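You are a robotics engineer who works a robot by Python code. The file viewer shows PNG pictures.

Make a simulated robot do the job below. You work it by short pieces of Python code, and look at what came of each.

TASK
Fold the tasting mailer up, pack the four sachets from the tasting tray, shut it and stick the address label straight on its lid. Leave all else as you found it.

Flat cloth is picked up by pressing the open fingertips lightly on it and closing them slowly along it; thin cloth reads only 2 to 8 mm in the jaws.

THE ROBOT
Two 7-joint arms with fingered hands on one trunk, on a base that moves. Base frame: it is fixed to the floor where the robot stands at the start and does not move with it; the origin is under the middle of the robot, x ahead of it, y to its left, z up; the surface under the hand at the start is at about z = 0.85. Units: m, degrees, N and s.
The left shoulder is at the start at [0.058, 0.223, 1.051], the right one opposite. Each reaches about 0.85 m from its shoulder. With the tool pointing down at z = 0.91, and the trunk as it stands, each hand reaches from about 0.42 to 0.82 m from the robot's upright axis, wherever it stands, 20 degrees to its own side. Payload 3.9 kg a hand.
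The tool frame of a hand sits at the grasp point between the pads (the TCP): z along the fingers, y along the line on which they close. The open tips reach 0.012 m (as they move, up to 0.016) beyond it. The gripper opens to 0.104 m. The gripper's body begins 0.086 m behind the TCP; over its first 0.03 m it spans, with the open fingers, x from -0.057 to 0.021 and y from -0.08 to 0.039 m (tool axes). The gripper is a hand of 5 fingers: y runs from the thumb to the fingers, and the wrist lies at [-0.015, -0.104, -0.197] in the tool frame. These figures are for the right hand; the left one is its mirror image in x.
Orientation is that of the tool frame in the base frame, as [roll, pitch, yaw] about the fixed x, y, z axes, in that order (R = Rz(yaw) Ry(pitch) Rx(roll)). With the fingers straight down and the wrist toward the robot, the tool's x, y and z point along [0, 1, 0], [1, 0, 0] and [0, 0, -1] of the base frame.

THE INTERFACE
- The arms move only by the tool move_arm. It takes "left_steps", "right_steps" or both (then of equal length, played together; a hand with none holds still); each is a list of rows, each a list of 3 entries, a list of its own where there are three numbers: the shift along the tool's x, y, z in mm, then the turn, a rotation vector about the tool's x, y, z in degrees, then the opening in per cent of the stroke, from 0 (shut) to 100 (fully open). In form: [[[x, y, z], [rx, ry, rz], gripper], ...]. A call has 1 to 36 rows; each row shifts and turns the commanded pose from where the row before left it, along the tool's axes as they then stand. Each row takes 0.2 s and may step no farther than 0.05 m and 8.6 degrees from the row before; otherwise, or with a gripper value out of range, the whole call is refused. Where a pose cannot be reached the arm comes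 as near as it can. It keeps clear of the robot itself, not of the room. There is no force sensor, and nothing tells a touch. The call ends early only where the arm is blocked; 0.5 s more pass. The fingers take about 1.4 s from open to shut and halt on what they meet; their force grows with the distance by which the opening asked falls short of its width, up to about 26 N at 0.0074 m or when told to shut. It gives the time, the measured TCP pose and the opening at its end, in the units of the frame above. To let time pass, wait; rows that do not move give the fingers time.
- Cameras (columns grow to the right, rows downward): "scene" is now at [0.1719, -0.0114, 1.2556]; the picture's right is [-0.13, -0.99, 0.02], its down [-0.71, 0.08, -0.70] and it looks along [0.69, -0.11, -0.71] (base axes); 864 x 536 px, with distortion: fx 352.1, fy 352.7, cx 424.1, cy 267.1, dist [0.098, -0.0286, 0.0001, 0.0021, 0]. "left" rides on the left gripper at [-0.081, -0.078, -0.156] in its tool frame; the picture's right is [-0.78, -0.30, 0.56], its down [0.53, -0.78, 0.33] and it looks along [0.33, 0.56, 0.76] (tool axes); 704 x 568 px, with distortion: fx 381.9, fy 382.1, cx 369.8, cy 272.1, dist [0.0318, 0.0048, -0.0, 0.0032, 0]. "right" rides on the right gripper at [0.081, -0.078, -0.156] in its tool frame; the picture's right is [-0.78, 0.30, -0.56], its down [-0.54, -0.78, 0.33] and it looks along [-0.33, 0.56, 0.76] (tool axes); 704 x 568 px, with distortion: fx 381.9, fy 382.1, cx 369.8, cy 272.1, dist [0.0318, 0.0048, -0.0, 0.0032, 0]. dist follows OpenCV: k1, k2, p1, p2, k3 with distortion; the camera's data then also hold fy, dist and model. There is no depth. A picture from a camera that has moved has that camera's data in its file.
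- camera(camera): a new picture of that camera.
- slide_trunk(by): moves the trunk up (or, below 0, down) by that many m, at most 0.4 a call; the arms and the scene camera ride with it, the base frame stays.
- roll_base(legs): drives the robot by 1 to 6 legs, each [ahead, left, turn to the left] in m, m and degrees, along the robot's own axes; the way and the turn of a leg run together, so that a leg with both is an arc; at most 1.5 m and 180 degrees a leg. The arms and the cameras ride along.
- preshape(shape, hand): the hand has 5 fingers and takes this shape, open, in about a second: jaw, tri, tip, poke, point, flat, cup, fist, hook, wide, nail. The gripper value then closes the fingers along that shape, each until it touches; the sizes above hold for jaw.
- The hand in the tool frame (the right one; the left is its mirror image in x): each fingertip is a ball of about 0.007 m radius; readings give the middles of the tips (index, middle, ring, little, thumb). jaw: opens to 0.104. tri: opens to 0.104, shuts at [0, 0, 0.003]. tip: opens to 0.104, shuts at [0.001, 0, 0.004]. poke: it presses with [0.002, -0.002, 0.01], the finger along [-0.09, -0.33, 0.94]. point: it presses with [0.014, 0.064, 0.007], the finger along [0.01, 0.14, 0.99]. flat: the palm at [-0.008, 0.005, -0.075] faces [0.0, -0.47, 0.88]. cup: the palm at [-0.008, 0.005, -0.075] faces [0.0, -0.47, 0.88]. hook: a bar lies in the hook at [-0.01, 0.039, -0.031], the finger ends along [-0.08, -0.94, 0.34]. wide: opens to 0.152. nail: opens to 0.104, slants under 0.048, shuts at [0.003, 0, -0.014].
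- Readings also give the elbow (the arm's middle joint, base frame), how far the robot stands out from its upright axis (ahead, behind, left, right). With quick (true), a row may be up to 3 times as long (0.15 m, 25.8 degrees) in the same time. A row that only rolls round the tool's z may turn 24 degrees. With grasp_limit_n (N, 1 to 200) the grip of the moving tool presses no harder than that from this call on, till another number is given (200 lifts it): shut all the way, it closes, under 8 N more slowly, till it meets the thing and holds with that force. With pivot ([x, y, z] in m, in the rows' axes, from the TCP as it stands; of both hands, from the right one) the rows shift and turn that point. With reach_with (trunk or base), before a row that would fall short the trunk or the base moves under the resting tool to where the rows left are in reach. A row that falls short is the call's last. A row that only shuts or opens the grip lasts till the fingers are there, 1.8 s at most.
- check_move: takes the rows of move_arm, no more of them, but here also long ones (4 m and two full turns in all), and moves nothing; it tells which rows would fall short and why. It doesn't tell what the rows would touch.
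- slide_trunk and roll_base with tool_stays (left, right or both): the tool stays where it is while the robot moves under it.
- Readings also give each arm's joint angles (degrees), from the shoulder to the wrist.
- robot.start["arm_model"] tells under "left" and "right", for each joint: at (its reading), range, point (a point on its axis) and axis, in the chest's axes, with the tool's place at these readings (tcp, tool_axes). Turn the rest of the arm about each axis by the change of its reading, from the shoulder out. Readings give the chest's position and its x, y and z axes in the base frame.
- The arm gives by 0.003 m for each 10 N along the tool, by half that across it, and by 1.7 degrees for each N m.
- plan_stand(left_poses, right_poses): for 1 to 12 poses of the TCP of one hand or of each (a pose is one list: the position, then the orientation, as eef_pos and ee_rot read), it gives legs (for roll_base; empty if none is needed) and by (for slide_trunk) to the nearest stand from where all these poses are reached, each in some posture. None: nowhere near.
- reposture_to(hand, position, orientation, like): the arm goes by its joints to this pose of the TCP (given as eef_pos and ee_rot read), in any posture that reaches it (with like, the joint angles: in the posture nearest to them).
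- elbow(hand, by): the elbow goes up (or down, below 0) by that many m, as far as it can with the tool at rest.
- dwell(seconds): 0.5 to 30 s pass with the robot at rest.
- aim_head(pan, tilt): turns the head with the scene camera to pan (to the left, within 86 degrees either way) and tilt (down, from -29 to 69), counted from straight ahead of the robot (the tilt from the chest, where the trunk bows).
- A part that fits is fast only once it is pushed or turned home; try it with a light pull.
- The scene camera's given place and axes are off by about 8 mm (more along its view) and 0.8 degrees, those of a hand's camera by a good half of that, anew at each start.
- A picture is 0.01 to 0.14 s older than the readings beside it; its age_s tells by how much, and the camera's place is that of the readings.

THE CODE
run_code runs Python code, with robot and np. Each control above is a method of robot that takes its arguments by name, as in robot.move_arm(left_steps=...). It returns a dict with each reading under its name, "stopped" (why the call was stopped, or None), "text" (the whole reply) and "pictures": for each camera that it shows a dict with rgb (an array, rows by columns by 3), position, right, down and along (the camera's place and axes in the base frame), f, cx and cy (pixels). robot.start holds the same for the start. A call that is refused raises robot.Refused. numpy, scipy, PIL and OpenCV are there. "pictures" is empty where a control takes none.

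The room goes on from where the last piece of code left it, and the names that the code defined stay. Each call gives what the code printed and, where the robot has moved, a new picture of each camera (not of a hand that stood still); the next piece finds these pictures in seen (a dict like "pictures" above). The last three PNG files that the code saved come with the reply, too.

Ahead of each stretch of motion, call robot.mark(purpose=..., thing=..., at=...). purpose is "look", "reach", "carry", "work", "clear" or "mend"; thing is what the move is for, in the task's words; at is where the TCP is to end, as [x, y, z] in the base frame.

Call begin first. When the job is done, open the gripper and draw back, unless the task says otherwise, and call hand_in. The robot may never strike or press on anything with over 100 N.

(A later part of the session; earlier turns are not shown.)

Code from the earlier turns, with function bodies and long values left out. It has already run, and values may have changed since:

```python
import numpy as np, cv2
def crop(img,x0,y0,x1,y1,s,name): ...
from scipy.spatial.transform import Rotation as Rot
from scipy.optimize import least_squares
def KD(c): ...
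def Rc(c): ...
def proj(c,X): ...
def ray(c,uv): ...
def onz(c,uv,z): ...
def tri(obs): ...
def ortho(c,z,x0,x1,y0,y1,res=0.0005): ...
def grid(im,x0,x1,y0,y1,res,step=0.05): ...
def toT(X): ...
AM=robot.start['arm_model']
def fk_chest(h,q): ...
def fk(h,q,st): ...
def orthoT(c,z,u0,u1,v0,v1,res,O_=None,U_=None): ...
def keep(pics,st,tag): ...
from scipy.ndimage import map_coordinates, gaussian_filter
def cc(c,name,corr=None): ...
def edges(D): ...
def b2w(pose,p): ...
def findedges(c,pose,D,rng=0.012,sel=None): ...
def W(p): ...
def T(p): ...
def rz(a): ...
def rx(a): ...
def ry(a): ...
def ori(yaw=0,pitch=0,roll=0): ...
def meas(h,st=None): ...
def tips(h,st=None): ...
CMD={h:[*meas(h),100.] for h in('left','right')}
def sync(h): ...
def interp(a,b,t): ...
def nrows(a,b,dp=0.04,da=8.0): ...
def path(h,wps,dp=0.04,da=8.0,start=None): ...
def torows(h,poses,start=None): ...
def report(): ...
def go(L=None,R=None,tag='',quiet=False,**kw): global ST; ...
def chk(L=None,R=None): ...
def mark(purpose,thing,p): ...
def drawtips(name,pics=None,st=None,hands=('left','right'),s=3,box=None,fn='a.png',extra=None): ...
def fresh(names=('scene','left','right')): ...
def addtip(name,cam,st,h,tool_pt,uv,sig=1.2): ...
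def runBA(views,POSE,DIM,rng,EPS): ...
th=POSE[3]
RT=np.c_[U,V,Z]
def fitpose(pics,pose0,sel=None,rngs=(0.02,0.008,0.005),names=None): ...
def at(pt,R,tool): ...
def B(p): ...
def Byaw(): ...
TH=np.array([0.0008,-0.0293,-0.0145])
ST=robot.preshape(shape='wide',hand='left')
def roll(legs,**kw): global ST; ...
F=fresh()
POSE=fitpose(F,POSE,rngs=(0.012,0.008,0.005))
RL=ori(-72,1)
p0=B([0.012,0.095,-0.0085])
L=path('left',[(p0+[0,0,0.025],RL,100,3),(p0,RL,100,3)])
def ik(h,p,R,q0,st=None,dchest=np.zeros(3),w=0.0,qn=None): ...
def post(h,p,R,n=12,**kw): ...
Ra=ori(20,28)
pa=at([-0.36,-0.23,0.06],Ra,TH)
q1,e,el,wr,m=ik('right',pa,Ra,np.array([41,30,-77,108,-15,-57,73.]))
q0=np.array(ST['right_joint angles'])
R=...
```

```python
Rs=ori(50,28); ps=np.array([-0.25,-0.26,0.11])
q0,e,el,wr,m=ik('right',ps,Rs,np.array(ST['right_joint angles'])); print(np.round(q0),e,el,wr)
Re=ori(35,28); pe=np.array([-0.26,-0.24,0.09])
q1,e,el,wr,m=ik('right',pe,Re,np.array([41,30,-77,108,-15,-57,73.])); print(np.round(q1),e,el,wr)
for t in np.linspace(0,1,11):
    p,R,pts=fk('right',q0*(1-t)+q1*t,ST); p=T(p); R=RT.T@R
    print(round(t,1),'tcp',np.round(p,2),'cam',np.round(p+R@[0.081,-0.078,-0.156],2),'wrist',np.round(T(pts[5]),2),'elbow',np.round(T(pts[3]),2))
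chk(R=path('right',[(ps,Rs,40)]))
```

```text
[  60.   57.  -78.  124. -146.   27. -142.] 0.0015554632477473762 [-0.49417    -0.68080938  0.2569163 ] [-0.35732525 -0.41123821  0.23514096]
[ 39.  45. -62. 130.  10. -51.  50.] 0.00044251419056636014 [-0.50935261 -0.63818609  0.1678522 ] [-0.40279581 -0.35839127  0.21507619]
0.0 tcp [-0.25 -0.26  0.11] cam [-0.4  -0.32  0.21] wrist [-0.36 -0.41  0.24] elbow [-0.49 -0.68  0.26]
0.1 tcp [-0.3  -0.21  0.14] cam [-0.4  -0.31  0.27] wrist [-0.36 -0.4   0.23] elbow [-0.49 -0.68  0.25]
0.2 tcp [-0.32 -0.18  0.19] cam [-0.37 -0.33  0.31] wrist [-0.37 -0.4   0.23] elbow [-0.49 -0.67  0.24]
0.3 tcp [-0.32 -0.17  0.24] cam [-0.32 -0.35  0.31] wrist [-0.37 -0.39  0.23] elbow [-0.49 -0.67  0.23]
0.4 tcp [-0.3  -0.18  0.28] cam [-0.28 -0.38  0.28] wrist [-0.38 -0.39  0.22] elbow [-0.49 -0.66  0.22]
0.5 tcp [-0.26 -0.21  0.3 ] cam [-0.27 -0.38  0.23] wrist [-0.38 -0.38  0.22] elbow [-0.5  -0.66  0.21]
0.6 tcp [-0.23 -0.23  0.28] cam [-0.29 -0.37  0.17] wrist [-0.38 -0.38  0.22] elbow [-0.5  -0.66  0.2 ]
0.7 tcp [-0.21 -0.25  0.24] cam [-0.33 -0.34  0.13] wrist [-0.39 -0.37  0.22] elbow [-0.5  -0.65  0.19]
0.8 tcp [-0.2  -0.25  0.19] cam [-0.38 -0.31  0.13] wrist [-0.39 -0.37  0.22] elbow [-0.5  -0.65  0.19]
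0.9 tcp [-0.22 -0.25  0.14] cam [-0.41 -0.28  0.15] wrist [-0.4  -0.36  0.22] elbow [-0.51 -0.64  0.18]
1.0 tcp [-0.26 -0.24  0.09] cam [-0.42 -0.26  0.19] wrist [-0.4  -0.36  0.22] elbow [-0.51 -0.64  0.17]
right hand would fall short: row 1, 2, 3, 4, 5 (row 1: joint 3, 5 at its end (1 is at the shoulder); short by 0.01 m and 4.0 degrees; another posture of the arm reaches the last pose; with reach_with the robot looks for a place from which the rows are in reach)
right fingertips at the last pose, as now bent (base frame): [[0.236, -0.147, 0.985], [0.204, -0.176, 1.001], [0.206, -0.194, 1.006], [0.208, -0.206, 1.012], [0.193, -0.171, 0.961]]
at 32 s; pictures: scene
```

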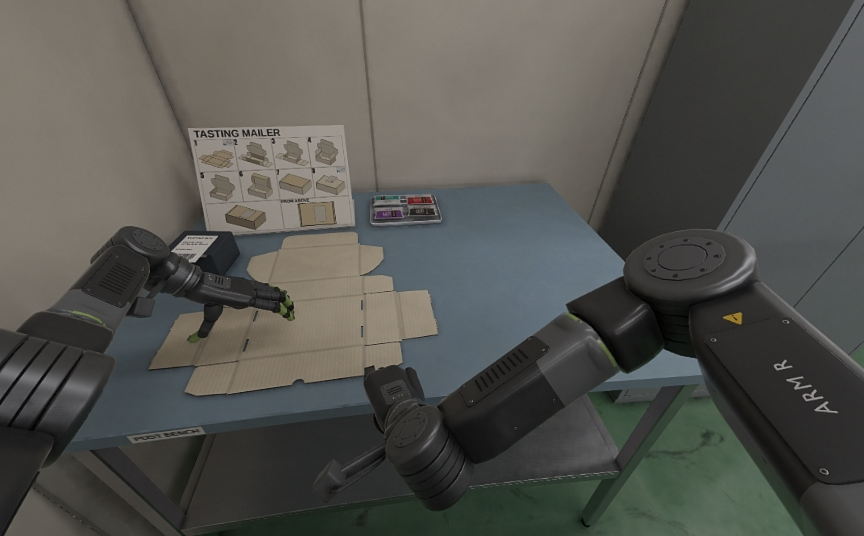

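```python
q0=np.array(ST['right_joint angles'])
for t in np.linspace(0,1,11):
    p,R,pts=fk('right',q0*(1-t)+q1*t,ST); p=T(p); R=RT.T@R
    print(round(t,1),'tcp',np.round(p,2),'cam',np.round(p+R@[0.081,-0.078,-0.156],2),'wrist',np.round(T(pts[5]),2),'elbow',np.round(T(pts[3]),2))
Ru=ori(25,15)
chk(R=path('right',[([-0.25,-0.24,0.09],Ru,40),([-0.25,-0.30,0.13],ori(45,20),40)]))
```

```text
0.0 tcp [-0.26 -0.17  0.04] cam [-0.39 -0.13  0.17] wrist [-0.4  -0.23  0.2 ] elbow [-0.35 -0.49  0.34]
0.1 tcp [-0.34 -0.14  0.01] cam [-0.39 -0.12  0.2 ] wrist [-0.41 -0.23  0.21] elbow [-0.35 -0.51  0.32]
0.2 tcp [-0.41 -0.1   0.03] cam [-0.37 -0.13  0.21] wrist [-0.41 -0.23  0.21] elbow [-0.36 -0.52  0.29]
0.3 tcp [-0.45 -0.07  0.08] cam [-0.35 -0.16  0.21] wrist [-0.41 -0.24  0.21] elbow [-0.37 -0.54  0.27]
0.4 tcp [-0.46 -0.04  0.15] cam [-0.33 -0.18  0.19] wrist [-0.41 -0.25  0.22] elbow [-0.39 -0.55  0.24]
0.5 tcp [-0.42 -0.04  0.21] cam [-0.33 -0.21  0.16] wrist [-0.41 -0.26  0.22] elbow [-0.4  -0.57  0.23]
0.6 tcp [-0.36 -0.06  0.24] cam [-0.36 -0.23  0.14] wrist [-0.4  -0.28  0.22] elbow [-0.42 -0.58  0.21]
0.7 tcp [-0.3  -0.1   0.23] cam [-0.39 -0.24  0.13] wrist [-0.4  -0.3   0.22] elbow [-0.44 -0.6   0.19]
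0.8 tcp [-0.26 -0.14  0.2 ] cam [-0.42 -0.24  0.14] wrist [-0.4  -0.32  0.22] elbow [-0.46 -0.61  0.18]
0.9 tcp [-0.24 -0.19  0.15] cam [-0.43 -0.24  0.17] wrist [-0.4  -0.34  0.22] elbow [-0.49 -0.62  0.17]
1.0 tcp [-0.26 -0.24  0.09] cam [-0.42 -0.26  0.19] wrist [-0.4  -0.36  0.22] elbow [-0.51 -0.64  0.17]
every row is in reach
right fingertips at the last pose, as now bent (base frame): [[0.226, -0.184, 1.002], [0.194, -0.21, 1.024], [0.195, -0.227, 1.03], [0.196, -0.239, 1.036], [0.179, -0.206, 0.985]]
at 32 s; pictures: scene
```

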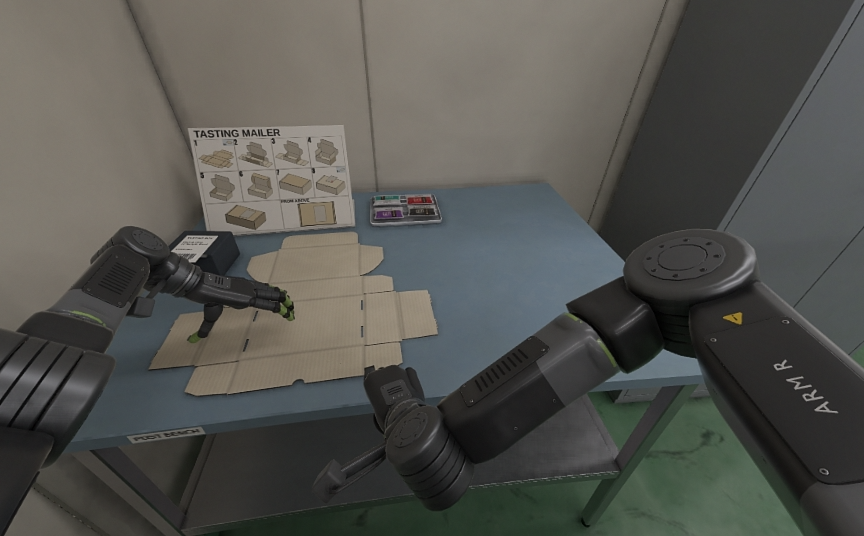

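```python
_go=go
def go(L=None,R=None,check=True,**kw):
    if check:
        a={h+'_steps':torows(h,p[:36]) for h,p in(('left',L),('right',R)) if p}
        if len(a)==2:
            n=max(len(v) for v in a.values())
            for k,v in a.items(): v+= [[[0,0,0],[0,0,0],v[-1][2]]]*(n-len(v))
        t=robot.check_move(**a)['text']
        if 'every row is in reach' not in t: raise RuntimeError(t)
    r=_go(L,R,**kw)
    if r['stopped'] or 'short' in r['text']: raise RuntimeError('move ended early')
    return r
def repost(h,p,R,like=None):
    global ST
    ST=robot.reposture_to(hand=h,position=W(p).tolist(),orientation=Rot.from_matrix(RT@R).as_euler('xyz',degrees=True).tolist(),like=None if like is None else [float(x) for x in like])
    if ST['stopped']: print(ST['text'])
    CMD[h][0],CMD[h][1]=np.array(p,float),R
mark("reach","front wall of the mailer",[-0.26,-0.26,0.10])
go(R=path('right',[([-0.25,-0.24,0.09],Ru,40),([-0.25,-0.30,0.13],ori(45,20),40)]),quiet=True)
Re=ori(35,28); pe=np.array([-0.28,-0.25,0.09])
q1,e,el,wr,m=ik('right',pe,Re,np.array([39,45,-62,130,10,-51,50.])); print(q1)
repost('right',pe,Re,q1); report()
```

```text
[ 32.49099116  46.76286982 -58.21647331 133.5516036    8.93880158
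 -51.80718472  47.48850088]
left wide p [-0.054   0.0821  0.0504] err mm [-0.3 -0.2  0.1] rot [-0.   0.2 -0.1] w 0.1518 elbow [-0.36  0.11  0.3 ] q [77.9, 16.7, -40.7, 7.3, 81.0, -83.3, -93.3]
   tips tool [[-5.5, 83.5, -13.5], [9.7, 82.5, -12.4], [28.5, 83.6, -17.1], [45.8, 77.6, -37.7], [-0.8, -83.2, -15.6]]
   tips bench [[-39.7, -0.3, 64.0], [-25.2, 4.2, 62.9], [-6.7, 7.6, 67.6], [8.7, 17.5, 88.2], [-74.4, 162.8, 65.9]]
right nail p [-0.2811 -0.251   0.0901] err mm [-1.1 -1.   0.1] rot [-0.   0.2  0.2] w 0.0409 elbow [-0.53 -0.64  0.16] q [31.2, 46.6, -57.1, 133.8, 8.8, -51.8, 47.0]
   tips tool [[1.3, 27.6, -13.0], [-9.2, -2.9, -46.3], [-24.4, -7.1, -54.9], [-35.8, -8.3, -62.6], [1.3, -28.2, -15.0]]
   tips bench [[-266.8, -239.6, 114.5], [-295.6, -272.6, 129.6], [-293.2, -289.5, 135.1], [-290.5, -301.6, 141.3], [-308.0, -268.2, 90.1]]
at 38 s; pictures: scene, right
```

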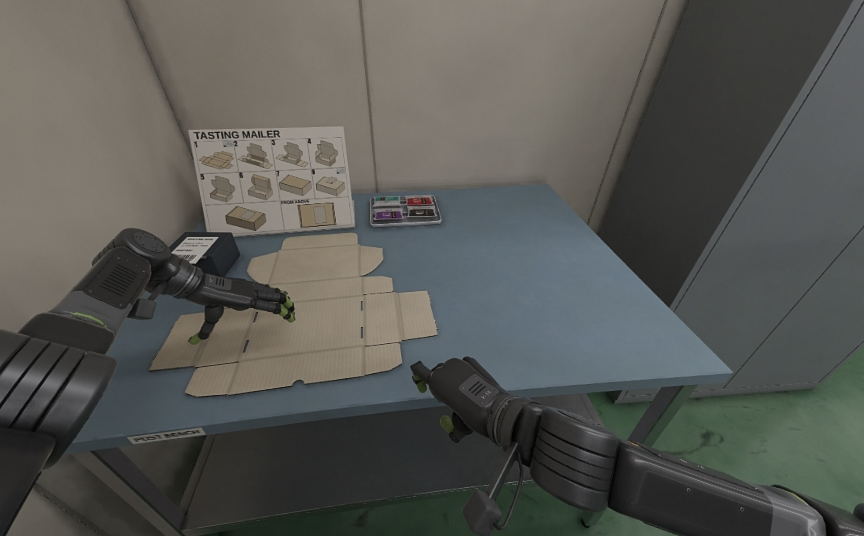

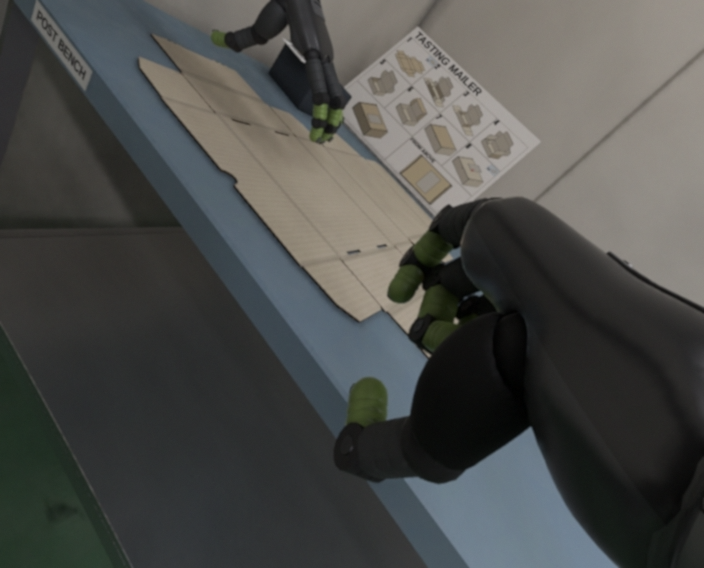

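```python
RL=ori(-68,1); p0=B([0.015,0.09,-0.0085])
print(ik('left',p0,RL,np.array(ST['left_joint angles']),dchest=np.array([0.09,0,0])))
mark("reach","tasting mailer",p0)
roll([[0.09,0,0]])
L=path('left',[(p0+[0,0,0.022],RL,100,2),(p0,RL,100,3)])
Ra=ori(25,28)
R=path('right',[(at([-0.29,-0.22,0.02],Ra,TH),Ra,40,5)])
go(L,R)
```

```text
(array([ 73.40703725,  13.99874282,  26.33526417,   2.        ,
        17.72776585, -76.0429802 , -94.26531205]), np.float64(15.465989871977198), array([-0.27171557,  0.11544261,  0.27991226]), array([0.00653833, 0.18565299, 0.18278771]), 0.0)
robot [-0.593 -0.194  0.   ] 0.22375212019057855 [0.698, 0.353, 0.44, 0.525]
t 42.2
left wide p [ 0.0151  0.0751 -0.0039] err mm [0.1 0.8 4.6] rot [-0.  -0.1 -0.1] w 0.1517 elbow [-0.31  0.16  0.22] q [60.4, 25.3, -37.2, 36.1, 80.6, -75.5, -75.1]
   tips tool [[-5.5, 83.5, -13.5], [10.8, 83.7, -12.5], [28.5, 83.6, -17.1], [45.8, 77.6, -37.7], [-0.9, -84.1, -14.5]]
   tips bench [[41.4, -4.1, 11.1], [56.6, 1.9, 10.0], [72.9, 8.7, 14.6], [86.6, 21.1, 35.1], [-17.5, 152.9, 9.1]]
right nail p [-0.2614 -0.2054  0.0221] err mm [-1.4  1.5  1.1] rot [ 0.1 -0.1  0. ] w 0.0409 elbow [-0.51 -0.58  0.08] q [12.4, 32.3, -64.1, 133.0, -24.8, -63.3, 54.0]
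   tips tool [[1.3, 27.6, -13.0], [-9.2, -2.9, -46.3], [-24.4, -7.1, -54.9], [-35.8, -8.3, -62.6], [1.3, -28.2, -15.0]]
   tips bench [[-245.4, -196.5, 46.5], [-279.5, -223.9, 61.7], [-280.2, -240.9, 67.3], [-279.6, -253.2, 73.6], [-290.9, -217.7, 22.2]]
at 42 s; pictures: scene, right, left
```

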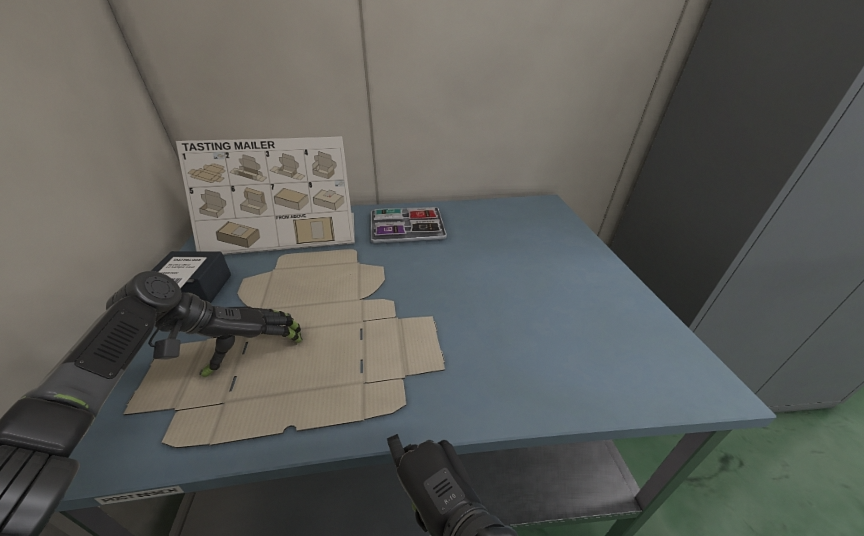

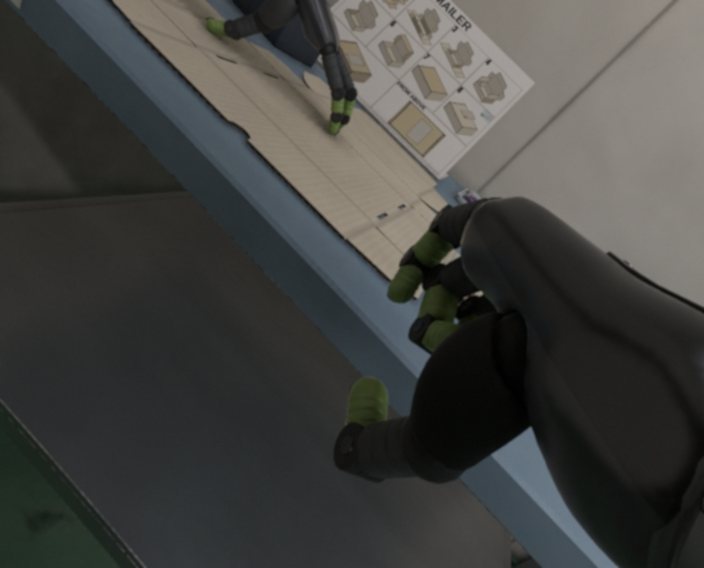

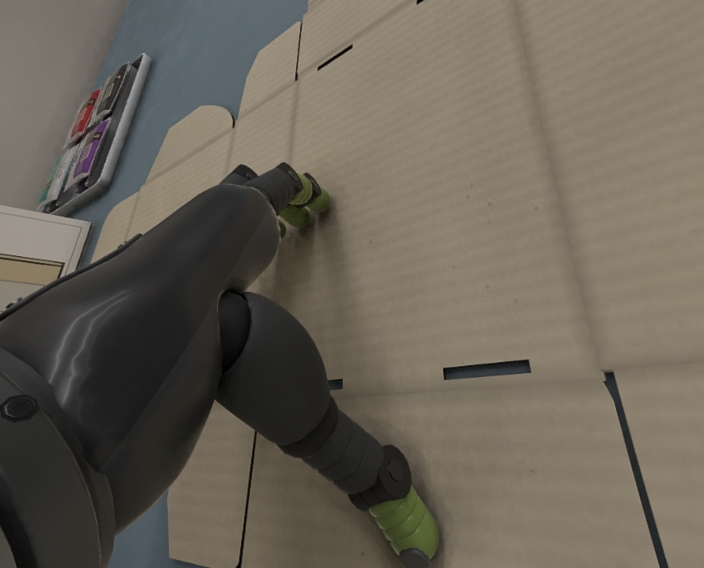

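```python
pA=CMD['left'][0].copy(); pB=pA+[-0.089,-0.124,0.0005]
mark("carry","tasting mailer",pB)
go(L=path('left',[(pA+(pB-pA)*0.06,None,100,1),(pA+(pB-pA)*0.28,ori(-68.4,1),100,3)]))
```

```text
t 43.5
left wide p [-0.0092  0.0397 -0.0038] err mm [0.7 0.1 4.6] rot [ 0.   0.3 -0. ] w 0.1517 elbow [-0.33  0.17  0.19] q [53.2, 28.6, -37.3, 53.9, 79.1, -74.1, -64.3]
   tips tool [[-5.5, 83.5, -13.5], [11.6, 83.5, -12.6], [28.5, 83.6, -17.1], [45.8, 77.6, -37.7], [-0.4, -84.4, -15.7]]
   tips bench [[16.3, -39.7, 11.1], [32.2, -33.4, 10.3], [47.9, -27.3, 14.9], [61.5, -15.0, 35.5], [-40.9, 118.2, 10.4]]
right nail p [-0.2611 -0.2055  0.0221] err mm [-1.   1.4  1.1] rot [ 0.2 -0.2  0.1] w 0.0409 elbow [-0.51 -0.58  0.08] q [12.4, 32.3, -64.1, 133.0, -24.8, -63.3, 54.0]
   tips tool [[1.3, 27.6, -13.0], [-9.2, -2.9, -46.3], [-24.4, -7.1, -54.9], [-35.8, -8.3, -62.6], [1.3, -28.2, -15.0]]
   tips bench [[-245.0, -196.5, 46.5], [-279.2, -223.9, 61.7], [-279.8, -240.9, 67.4], [-279.2, -253.2, 73.7], [-290.6, -217.7, 22.2]]
at 44 s; pictures: scene, left
```

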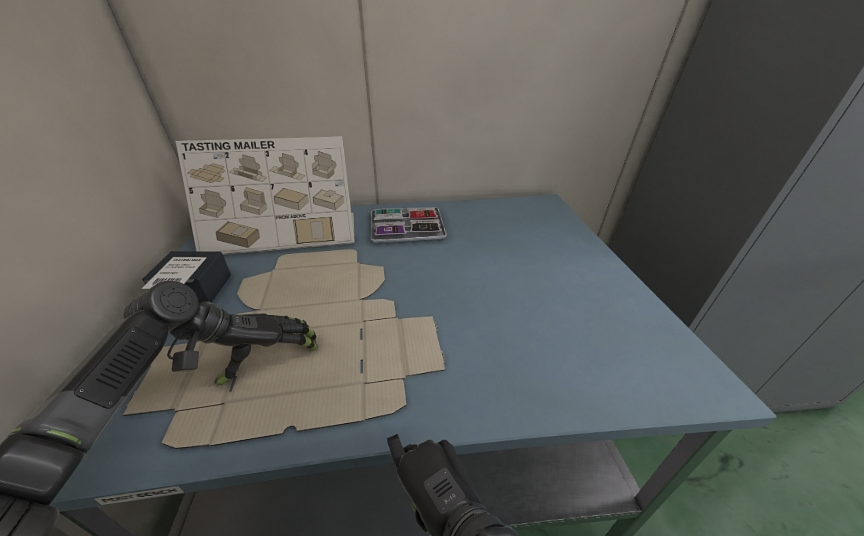

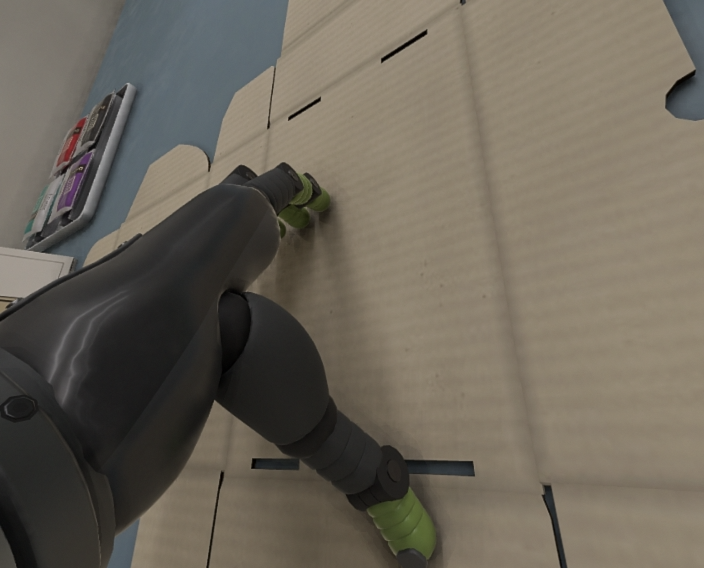

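```python
F=fresh(); POSE=fitpose(F,POSE,rngs=(0.012,0.008,0.005))
RL=ori(0,-8,0); IL=np.array([-0.0055,0.0835,-0.0135])
RR=ori(0,-8); IR=np.array([0.0,0.058,0.002])
pl=at(B([0.091,0.207,0.0075]),RL,IL); pr=at(B([0.091,-0.207,0.0065]),RR,IR)
L=path('left',[(CMD['left'][0]+[0,0,0.025],None,100,1),(pl+[0,0,0.025],RL,100,9),(pl+[0,0,0.008],RL,100,2)])
R=path('right',[([-0.2,-0.21,0.055],ori(18,20),60,2),(pr+[0,0,0.025],RR,100,8),(pr+[0,0,0.008],RR,100,2)])
mark("reach","tasting mailer",pl)
go(L,R)
```

```text
[(114, 0.45), (20, 2.04), (17, 1.55)] blank at [ 0.001  -0.0165  0.0025] yaw 1.54
t 47.2
left wide p [0.0027 0.1978 0.0145] err mm [ 0.9 -0.6  0.7] rot [ 0.1 -0.1  0.1] w 0.1518 elbow [-0.38  0.24  0.2 ] q [50.1, 41.3, -36.6, 65.5, 49.5, -67.7, 8.2]
   tips tool [[-5.5, 83.5, -13.5], [11.6, 83.5, -12.6], [28.5, 83.6, -17.1], [45.8, 77.6, -37.7], [-0.4, -84.4, -15.7]]
   tips bench [[87.3, 192.2, 16.1], [87.2, 209.3, 15.2], [87.9, 226.2, 19.6], [84.9, 243.5, 40.8], [-78.6, 197.5, 41.9]]
right nail p [ 0.0406 -0.221   0.026 ] err mm [ 0.2 -0.   1.4] rot [-0.1 -0.1  0.1] w 0.0987 elbow [-0.29 -0.39  0.2 ] q [58.9, -1.5, -42.0, 52.9, 18.1, -76.6, 34.6]
   tips tool [[0.3, 57.5, 1.8], [-9.2, -2.9, -46.3], [-24.4, -7.1, -54.9], [-35.8, -8.3, -62.6], [-0.2, -58.4, 2.4]]
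   tips bench [[97.3, -220.8, 16.3], [44.0, -230.2, 72.3], [41.0, -245.3, 81.4], [40.9, -256.7, 89.2], [-17.6, -221.2, 31.6]]
at 47 s; pictures: scene, right, left
```

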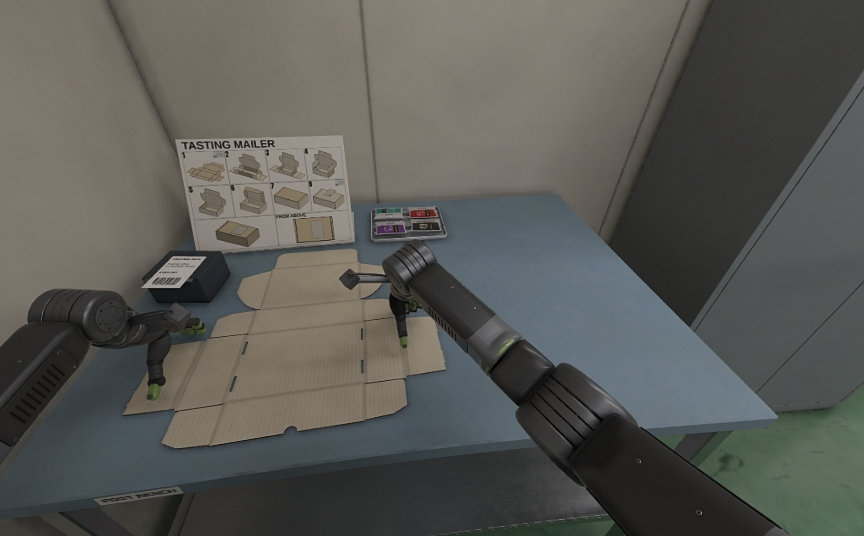

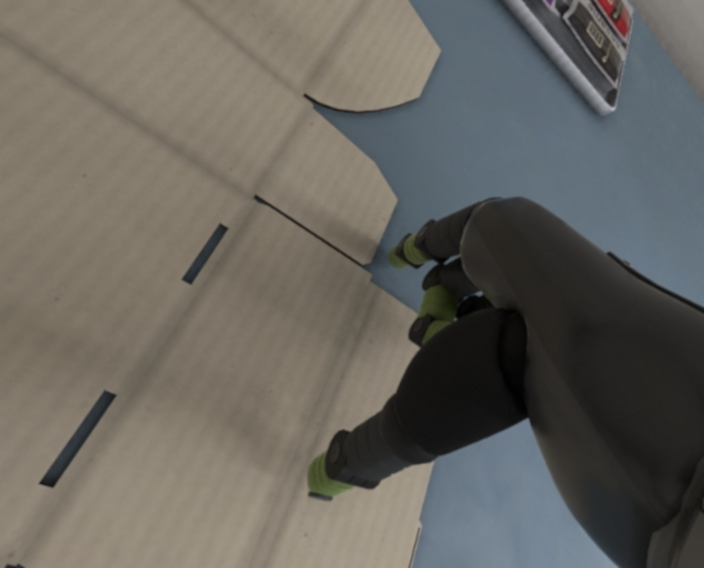

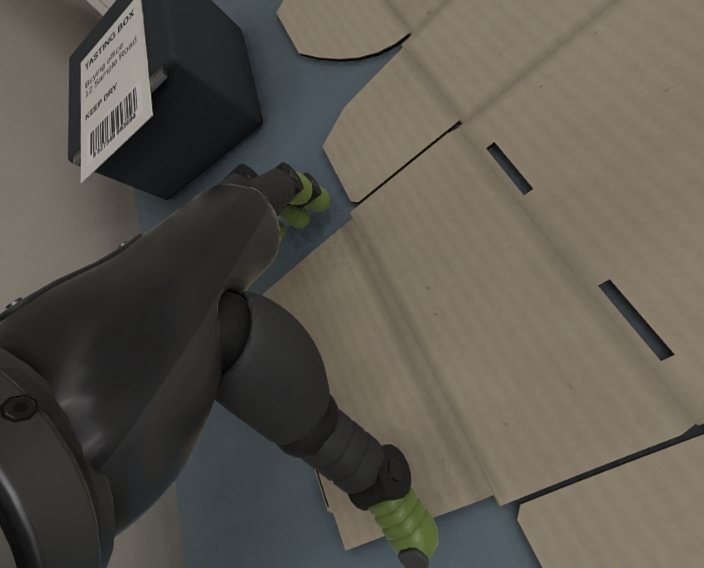

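```python
keep(seen,ST,'corners')
pl=at(B([0.090,0.206,0.0068]),RL,IL); pr=at(B([0.090,-0.207,0.0052]),RR,IR)
ql=at([-0.088+0.0817,-0.14+0.201,0.0068],RL,IL); qr=at([-0.088+0.0817,-0.14-0.209,0.0052],RR,IR)
L=path('left',[(pl,RL,100,2),(pl+(ql-pl)*0.08,RL,100,2),(pl+(ql-pl)*0.94,RL,100,7),(ql,RL,100,1)])
R=path('right',[(pr,RR,100,2),(pr+(qr-pr)*0.08,RR,100,2),(pr+(qr-pr)*0.94,RR,100,7),(qr,RR,100,1)])
mark("carry","tasting mailer",ql)
go(L,R)
```

```text
t 50.8
left wide p [-0.0924  0.0673  0.0059] err mm [-1.5  0.8  0.8] rot [-0.3 -0.1 -0.3] w 0.1518 elbow [-0.42  0.25  0.17] q [37.7, 43.7, -40.6, 100.0, 38.1, -77.3, 36.8]
   tips tool [[-5.8, 81.9, -14.3], [11.6, 83.5, -12.6], [28.5, 83.6, -17.1], [45.8, 77.6, -37.7], [-0.4, -84.4, -15.7]]
   tips bench [[-9.3, 62.0, 9.1], [-8.0, 79.4, 7.2], [-7.4, 96.3, 11.6], [-10.7, 113.6, 32.8], [-173.9, 66.5, 32.8]]
right nail p [-0.0622 -0.3463  0.0159] err mm [1.3 2.7 0.6] rot [-0.2 -0.1  0.1] w 0.0966 elbow [-0.37 -0.53  0.13] q [40.1, 22.7, -37.5, 93.7, 23.8, -88.0, 36.1]
   tips tool [[0.5, 59.1, 1.6], [-9.2, -2.9, -46.3], [-24.4, -7.1, -54.9], [-35.8, -8.3, -62.6], [-0.2, -58.4, 2.4]]
   tips bench [[-3.8, -345.9, 6.3], [-58.8, -355.4, 62.2], [-61.8, -370.6, 71.3], [-61.9, -382.0, 79.1], [-120.4, -346.4, 21.4]]
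at 51 s; pictures: scene, right, left
```

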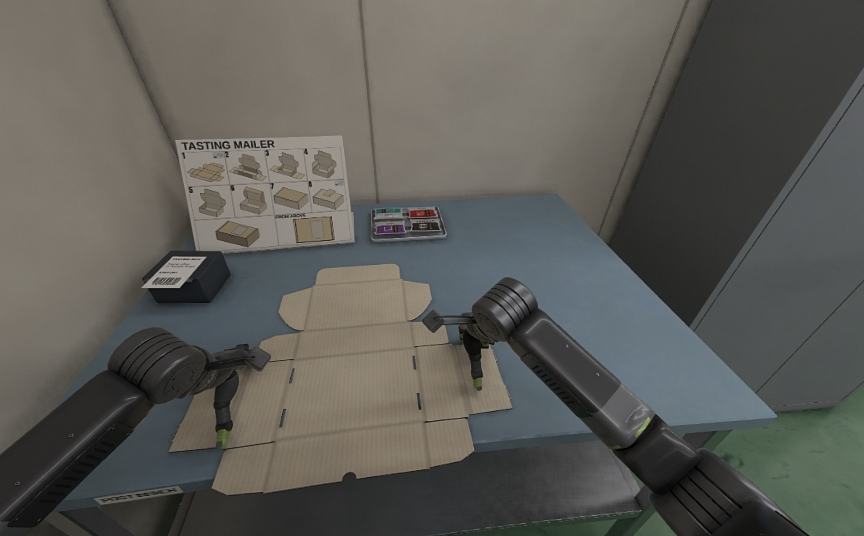

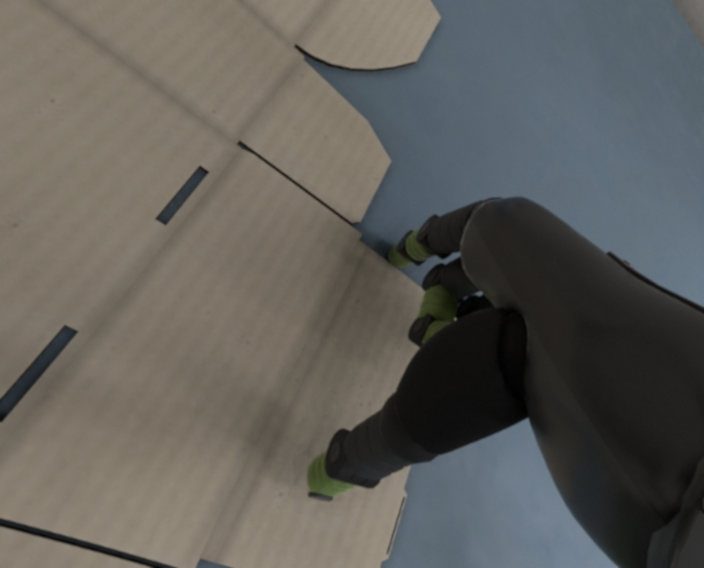

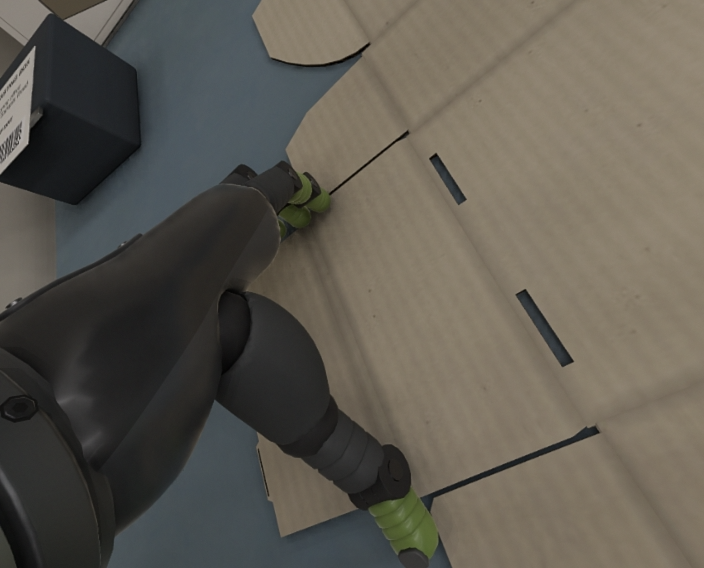

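```python
F=fresh(); POSE=fitpose(F,np.r_[W([-0.088,-0.125,0.0025]),th],rngs=(0.02,0.012,0.008,0.005))
RL=ori(-85,1); p0=B([0.006,0.095,-0.0085])
L=path('left',[(CMD['left'][0]+[0.003,0,0.025],None,100,1),(p0+[0,0,0.03],RL,100,11),(p0,RL,100,3)])
Ra=ori(20,28); TH=np.array([0.001,-0.0288,-0.0147])
R=path('right',[(CMD['right'][0]+[0.003,0,0.03],None,100,1),(at(B([-0.16,-0.10,0.05]),ori(15,20),TH),ori(15,20),40,8),(at(B([-0.18,-0.075,0.02]),Ra,TH),Ra,40,2),(at(B([-0.178,-0.075,-0.011]),Ra,TH),Ra,40,2),(at(B([-0.165,-0.075,-0.011]),Ra,TH),Ra,40,2)])
mark("reach","front wall of the mailer",R[-1][0])
go(L,R)
```

```text
[(98, 0.84), (15, 0.6), (12, 0.85)] blank at [-0.0888 -0.1216  0.0025] yaw -0.74
t 55.9
left wide p [-0.083  -0.0262 -0.0053] err mm [-1.4  0.5  3.2] rot [-0.   0.1  0.1] w 0.1519 elbow [-0.36  0.19  0.18] q [48.8, 32.2, -44.9, 72.6, 84.8, -76.6, -63.4]
   tips tool [[-5.8, 82.6, -13.8], [11.2, 83.6, -13.7], [28.5, 83.6, -17.1], [45.8, 77.6, -37.7], [-1.1, -84.2, -16.2]]
   tips bench [[-81.7, -108.7, 9.9], [-64.7, -108.2, 9.9], [-47.5, -106.7, 13.3], [-30.8, -98.9, 33.8], [-91.4, 57.9, 9.4]]
right nail p [-0.2231 -0.1832 -0.0096] err mm [0.9 1.1 0.9] rot [ 0.1  0.1 -0.2] w 0.0421 elbow [-0.5  -0.54  0.06] q [14.1, 25.0, -64.0, 121.7, -28.6, -62.3, 57.6]
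   tips tool [[1.3, 28.1, -13.9], [-9.0, -3.9, -46.8], [-24.3, -7.7, -54.9], [-35.8, -8.3, -62.6], [1.0, -29.0, -15.0]]
   tips bench [[-206.3, -175.6, 15.8], [-243.8, -200.4, 29.9], [-245.2, -217.2, 35.3], [-245.1, -229.4, 41.8], [-254.1, -193.5, -9.9]]
at 56 s; pictures: scene, right, left
```

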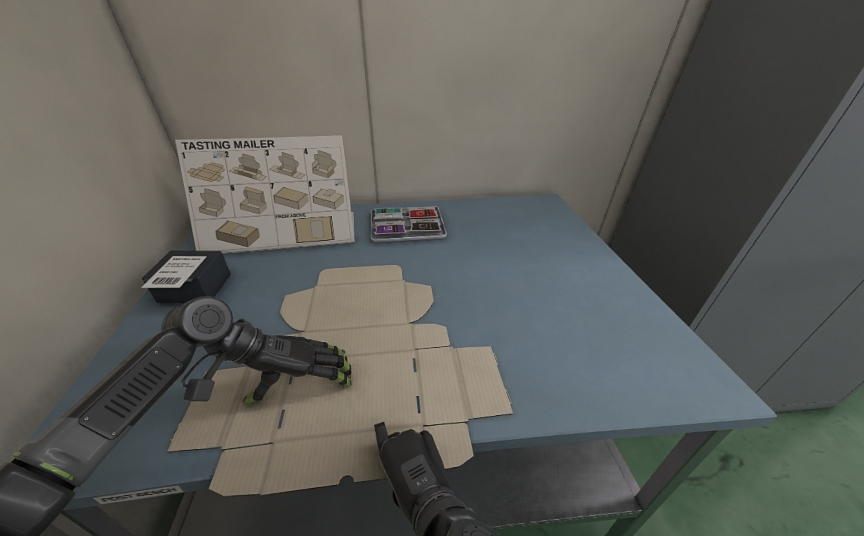

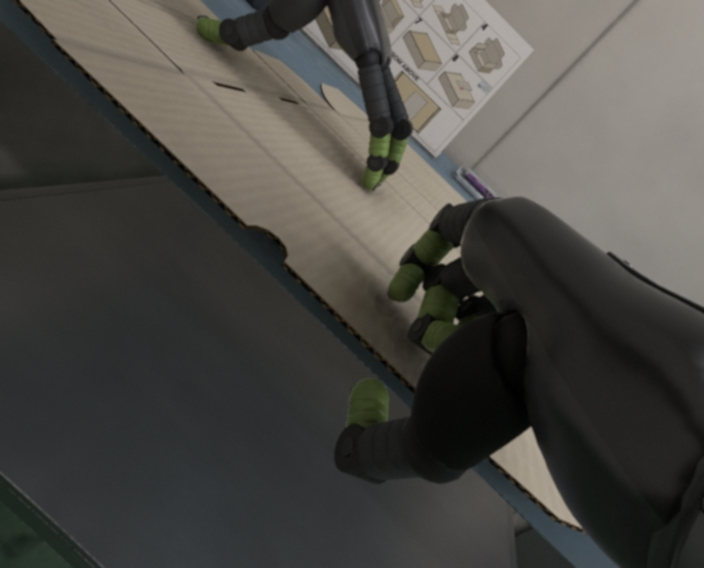

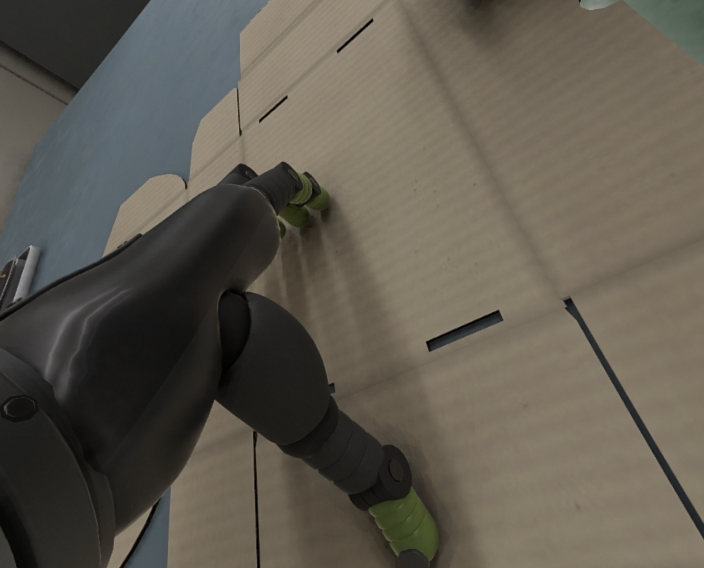

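```python
F=fresh(); POSE=fitpose(F,POSE,rngs=(0.008,0.005))
def arcF(ph,r,off,v):   # point at radius r, 'off' outside the front wall's mid plane
    a=np.radians(ph); return B([-0.080-r*np.cos(a)-off*np.sin(a),v,0.0015+r*np.sin(a)-off*np.cos(a)])
wps=[(at(arcF(0,0.067,0.012,-0.075),Ra,TH),Ra,40,2)]
for ph,r,pit in ((6,0.066,28),(15,0.065,27),(26,0.063,24),(38,0.061,21),(50,0.06,18),(62,0.06,15)):
    R_=ori(20,pit); wps.append((at(arcF(ph,r,0.009,-0.075),R_,TH),R_,40,1))
mark("work","front wall of the mailer",wps[-1][0])
go(R=path('right',wps))
```

```text
[(102, 0.64), (5, 1.03), (5, 0.49)] blank at [-0.0903 -0.1208  0.0025] yaw -1.15
t 57.9
left wide p [-0.0804 -0.0279 -0.0006] err mm [ 1.1 -1.2  7.9] rot [-0.4  0.5 -0.4] w 0.1521 elbow [-0.36  0.19  0.18] q [48.8, 32.3, -44.7, 73.0, 84.8, -76.3, -62.9]
   tips tool [[-5.5, 81.3, -14.7], [12.3, 84.2, -13.9], [28.5, 83.6, -17.1], [45.8, 77.6, -37.7], [0.7, -84.5, -15.6]]
   tips bench [[-78.4, -108.9, 16.0], [-60.4, -110.2, 15.5], [-44.4, -108.0, 18.8], [-27.9, -99.9, 39.4], [-87.9, 56.7, 12.9]]
right nail p [-0.1783 -0.1831  0.042 ] err mm [-0.5  0.4 -1.5] rot [-0.4  0.1 -0.2] w 0.0426 elbow [-0.42 -0.51  0.09] q [29.7, 19.5, -57.4, 120.9, -0.3, -79.6, 45.5]
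   tips tool [[1.3, 28.1, -13.9], [-9.0, -3.9, -46.8], [-24.3, -7.7, -54.9], [-35.8, -8.3, -62.6], [1.0, -29.0, -15.0]]
   tips bench [[-156.8, -173.8, 62.9], [-190.4, -197.2, 86.1], [-190.6, -213.5, 92.9], [-189.1, -225.2, 100.1], [-208.6, -193.2, 48.8]]
at 58 s; pictures: scene, right, left
```

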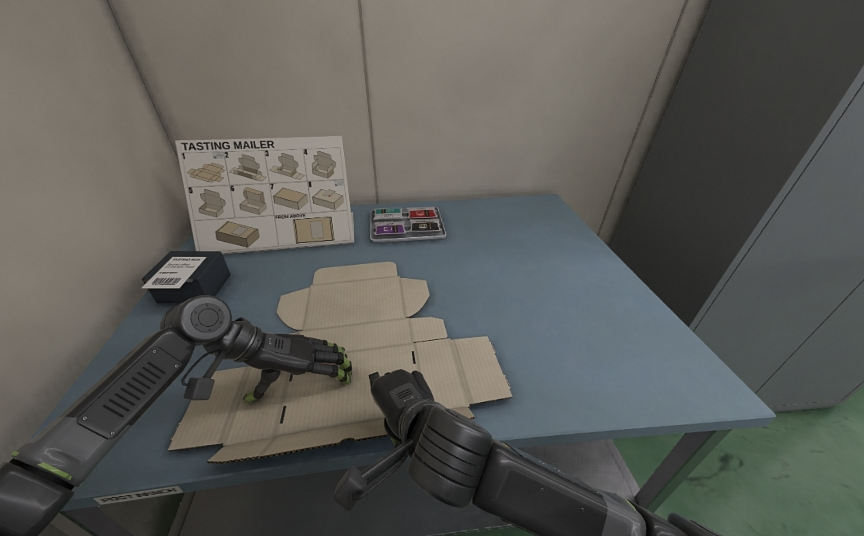

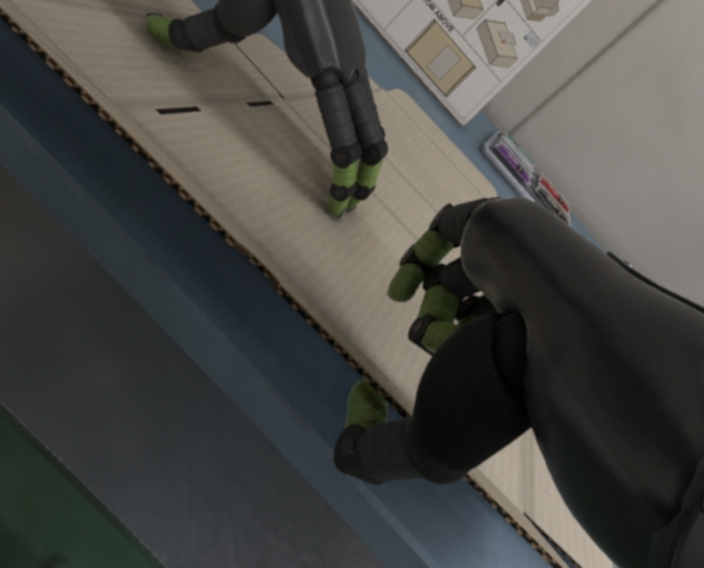

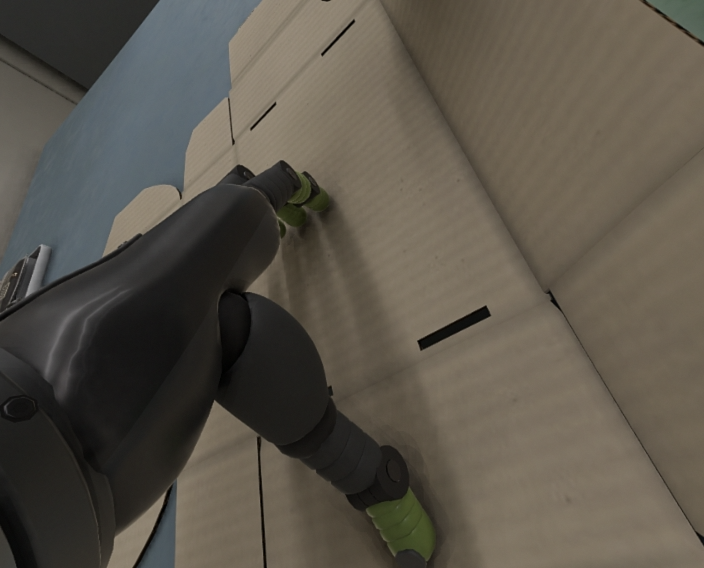

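```python
PAN={}
def addp(n,par,h0,hd,poly): PAN[n]=dict(par=par,h0=None if h0 is None else np.array([*h0,0.]),hd=None if hd is None else np.array([*hd,0.]),poly=np.array([[*p,0.] for p in poly]))
a,b=0.0797,0.1243
addp('base',None,None,None,[(-a,-b),(a,-b),(a,b),(-a,b)])
addp('front','base',(-a,0),(0,1),[(-a,-.1205),(-a,.1205),(-.1546,.1205),(-.1546,.011),(-.147,.008),(-.144,0),(-.147,-.008),(-.1546,-.011),(-.1546,-.1205)])
addp('back','base',(a,0),(0,-1),[(a,-.1205),(.1545,-.1205),(.1545,.1205),(a,.1205)])
addp('lid','back',(.1545,0),(0,-1),[(.1545,-.112),(.309,-.112),(.309,.112),(.1545,.112)])
addp('tuck','lid',(.309,0),(0,-1),[(.309,-.1078),(.362,-.1078),(.374,-.102),(.379,-.09),(.379,.09),(.374,.102),(.362,.1078),(.309,.1078)])
for s,n in((1,'L'),(-1,'R')):
    for f,fn,par in((-1,'F','front'),(1,'B','back')):
        addp('ear'+fn+n,par,(0,s*.1205),(s,0),[(f*.0825,s*.1205),(f*.0825,s*.192),(f*.086,s*.1955),(f*.137,s*.1955),(f*.149,s*.171),(f*.1525,s*.1205)])
    addp('out'+n,'base',(0,s*b),(s,0),[(-.0805,s*b),(-.0805,s*.1987),(.0805,s*.1987),(.0805,s*b)])
    addp('strip'+n,'out'+n,(0,s*.1987),(s,0),[(-.0765,s*.1987),(-.0765,s*.2066),(.0765,s*.2066),(.0765,s*.1987)])
    addp('in'+n,'strip'+n,(0,s*.2066),(s,0),[(-.0765,s*.2066),(-.0737,s*.279),(.0737,s*.279),(.0765,s*.2066)])
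    addp('dust'+n,'lid',(0,s*.112),(s,0),[(.157,s*.112),(.160,s*.126),(.170,s*.141),(.190,s*.159),(.222,s*.1786),(.280,s*.1786),(.303,s*.112)])
BOX=dict(u=-0.09,v=-0.121,z=0.0014,yaw=-1.15,pit=0.,rol=0.,**{n:0. for n in PAN if n!='base'})
def frames(S):
    R0=rz(S['yaw'])@ry(S['pit'])@rx(S['rol']); Fm={'base':(R0,np.array([S['u'],S['v'],S['z']]))}
    for n,p in PAN.items():
        if n=='base': continue
        Rp,tp=Fm[p['par']]; Rh=Rot.from_rotvec(p['hd']*np.radians(S[n])).as_matrix()
        Fm[n]=(Rp@Rh,tp+Rp@(p['h0']-Rh@p['h0']))
    return Fm
def PP(S,n,p):
    R,t=frames(S)[n]; p=np.array(p,float)
    if p.shape[-1]==2: p=np.concatenate([p,np.zeros(p.shape[:-1]+(1,))],-1)
    return t+p@R.T
SLOTS=[[(f*.026,s*.115),(f*.0585,s*.115),(f*.0585,s*.1195),(f*.026,s*.1195),(f*.026,s*.115)] for f in(1,-1) for s in(1,-1)]
def wire(S):
    Fm=frames(S); out=[]
    for n,p in PAN.items():
        R,t=Fm[n]; q=t+p['poly']@R.T; out.append((np.r_[q,q[:1]],(0,255,255)))
    for s in SLOTS: out.append((PP(S,'base',s),(255,255,0)))
    return out
from matplotlib.path import Path as MPath
```

```text
Traceback (most recent call last):
  File "code39", line 36, in <module>
    from matplotlib.path import Path as MPath
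ModuleNotFoundError: No module named 'matplotlib'
at 58 s; pictures: none, as the robot has not moved
```

```python
def inpoly(poly,q):
    x,y=q[:,0],q[:,1]; ins=np.zeros(len(q),bool)
    for (x0,y0,_),(x1,y1,_) in zip(poly,np.roll(poly,-1,0)):
        if y0!=y1: ins^=((y0>y)!=(y1>y))&(x<(x1-x0)*(y-y0)/(y1-y0)+x0)
    return ins
SAMP=[]
for n,p in PAN.items():
    poly=p['poly']
    for q0,q1 in zip(poly,np.roll(poly,-1,0)):
        Ld=np.linalg.norm(q1-q0); d=(q1-q0)/Ld; nn=np.array([d[1],-d[0],0])
        if inpoly(poly,((q0+q1)/2+nn*0.0005)[None])[0]: nn=-nn
        k=int(Ld/0.009)
        for t in (np.arange(k)+.5)/max(k,1):
            q=q0*(1-t)+q1*t
            hinge=[m for m,o in PAN.items() if m!=n and (o['par']==n or p['par']==m) and inpoly(o['poly'],(q+nn*0.001)[None])[0]]
            SAMP.append((n,q,d,nn,hinge[0] if hinge else None))
SN=np.array([s[0] for s in SAMP]); SQ=np.array([s[1] for s in SAMP]); SD=np.array([s[2] for s in SAMP]); SO=np.array([s[3] for s in SAMP]); SH=[s[4] for s in SAMP]
def xf(Fm,Q,idx=None):
    N=SN if idx is None else SN[idx]; out=np.zeros_like(Q)
    for n in set(N): R,t=Fm[n]; m=N==n; out[m]=t+Q[m]@R.T
    return out
def visible(Fm,c,X):
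    C=T(c['position']); vis=np.ones(len(X),bool)
    for n,p in PAN.items():
        R,t=Fm[n]; a=(C-t)@R; b=(X-t)@R
        with np.errstate(all='ignore'): s=a[2]/(a[2]-b[:,2])
        ok=(s>0)&(s<1)&((1-s)*np.linalg.norm(b-a,axis=1)>0.006)
        q=a+(b-a)*np.nan_to_num(s)[:,None]; vis&=~(ok&inpoly(p['poly'],q))
    return vis
def matches(S,c,rng):
    Fm=frames(S); X=xf(Fm,SQ); uv=proj(c,W(X)); ut=proj(c,W(xf(Fm,SQ+SD*0.002)))-uv; ui=proj(c,W(xf(Fm,SQ-SO*0.004)))-uv
    img=gaussian_filter(c['rgb'].astype(float),(0.6,0.6,0)); H,Wd=img.shape[:2]; out=[]
    ok=visible(Fm,c,X)&(uv[:,0]>rng+3)&(uv[:,1]>rng+3)&(uv[:,0]<Wd-rng-4)&(uv[:,1]<H-rng-4)
    ts=np.arange(-rng-3,rng+3.01,0.5)
    for i in np.where(ok)[0]:
        if SH[i] is not None:
            ch=SH[i] if PAN[SH[i]]['par']==SN[i] else SN[i]
            if abs(S[ch])<35: continue
        t=ut[i]/max(np.linalg.norm(ut[i]),1e-6); n=np.array([t[1],-t[0]])
        if n@ui[i]>0: n=-n
        pts=uv[i]+ts[:,None]*n
        pr=np.stack([np.mean([map_coordinates(img[...,k],(pts+o*t).T[::-1],order=1) for o in(-1.5,0,1.5)],0) for k in range(3)],1)
        br=pr[:,0]-pr[:,2]; card=(br>0.11*pr[:,0])&(br<0.42*pr[:,0])&(pr[:,0]>pr[:,1]+2)&(pr[:,0]>40)
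        blue=(pr[:,2]>pr[:,0]+3)
        g=np.abs(np.gradient(pr[:,0]))+1.5*np.clip(-np.gradient(br),0,None); sc=np.zeros(len(ts))
        for j in range(6,len(ts)-6):
            if card[j-4] and card[j-6] and (blue[j+6] or card[j+6] or pr[j+6,0]>60) and g[j]>=g[j-1] and g[j]>=g[j+1] and g[j]>1.5: sc[j]=g[j]*np.exp(-0.5*(ts[j]/(0.7*rng))**2)
        j=np.argmax(sc)
        if sc[j]>0:
            den=g[j-1]-2*g[j]+g[j+1]; dt=0.25*(g[j-1]-g[j+1])/den if den<0 else 0
            out.append((i,uv[i]+(ts[j]+dt)*n,n))
    return out
def fit(S,free,pics,rngs=(10,6,3),pts=(),prior=None,verbose=True):
    S=dict(S); cams={n:cc(c,n) for n,c in pics.items()}
    sc=np.array([0.001 if k in('u','v','z') else 1. for k in free]); x00=np.array([S[k] for k in free])/sc
    for rng in rngs:
        M={n:(matches(S,c,rng) if rng else []) for n,c in cams.items()}
        M={n:(np.array([m[0] for m in o]),np.array([m[1] for m in o]),np.array([m[2] for m in o])) for n,o in M.items() if o}
        def res(x,per=False):
            s=dict(S); s.update(zip(free,x*sc)); Fm=frames(s); R=[]
            for n,(idx,uv,nn) in M.items():
                R.append(((proj(cams[n],W(xf(Fm,SQ[idx],idx)))-uv)*nn).sum(1)/(1.0 if n=='scene' else 2.0))
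            pr=[(proj(cams[n],W(Fm[pn][1]+Fm[pn][0]@np.array([*q,0.])))[0]-uv) for n,pn,q,uv in pts]
            if per: return [(n,len(r),round(float(np.median(abs(r))),2)) for n,r in zip(M,R)],np.round(pr,1).tolist()
            return np.concatenate(R+[p*0.7 for p in pr]*(1 if not rng else 4)+[(x-x00)/30.])
        s=least_squares(res,np.array([S[k] for k in free])/sc,loss='cauchy' if rng else 'linear',f_scale=max(rng/3,1),diff_step=None,max_nfev=40); S.update(zip(free,s.x*sc))
    if verbose:
        sd=np.sqrt(np.diag(np.linalg.pinv(s.jac.T@s.jac)))
        print(res(s.x,True)); print({k:(round(float(S[k]),4 if k in('u','v','z') else 1),round(float(e),1)) for k,e in zip(free,sd)})
    return S
F=fresh()
S=dict(BOX,u=-0.082,v=-0.119,z=0.006,yaw=1.5,pit=3.5,front=42,back=3)
S=fit(S,['u','v','z','yaw','pit','rol','front','back'],F,rngs=(14,10,6,3))
drawtips('scene',pics=F,box=(150,240,550,500),s=3,fn='a.png',extra=wire(S))
drawtips('left',pics=F,s=2,fn='b.png',extra=wire(S))
drawtips('right',pics=F,s=2,fn='c.png',extra=wire(S))
```

```text
([('scene', 259, 0.27), ('left', 139, 0.31), ('right', 103, 0.46)], [])
{'u': (-0.0779, 0.1), 'v': (-0.1227, 0.4), 'z': (0.0064, 0.2), 'yaw': (1.2, 0.1), 'pit': (2.8, 0.1), 'rol': (-1.2, 0.1), 'front': (38.9, 0.3), 'back': (2.8, 0.2)}
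at 58 s; pictures: a.png, b.png, c.png
```

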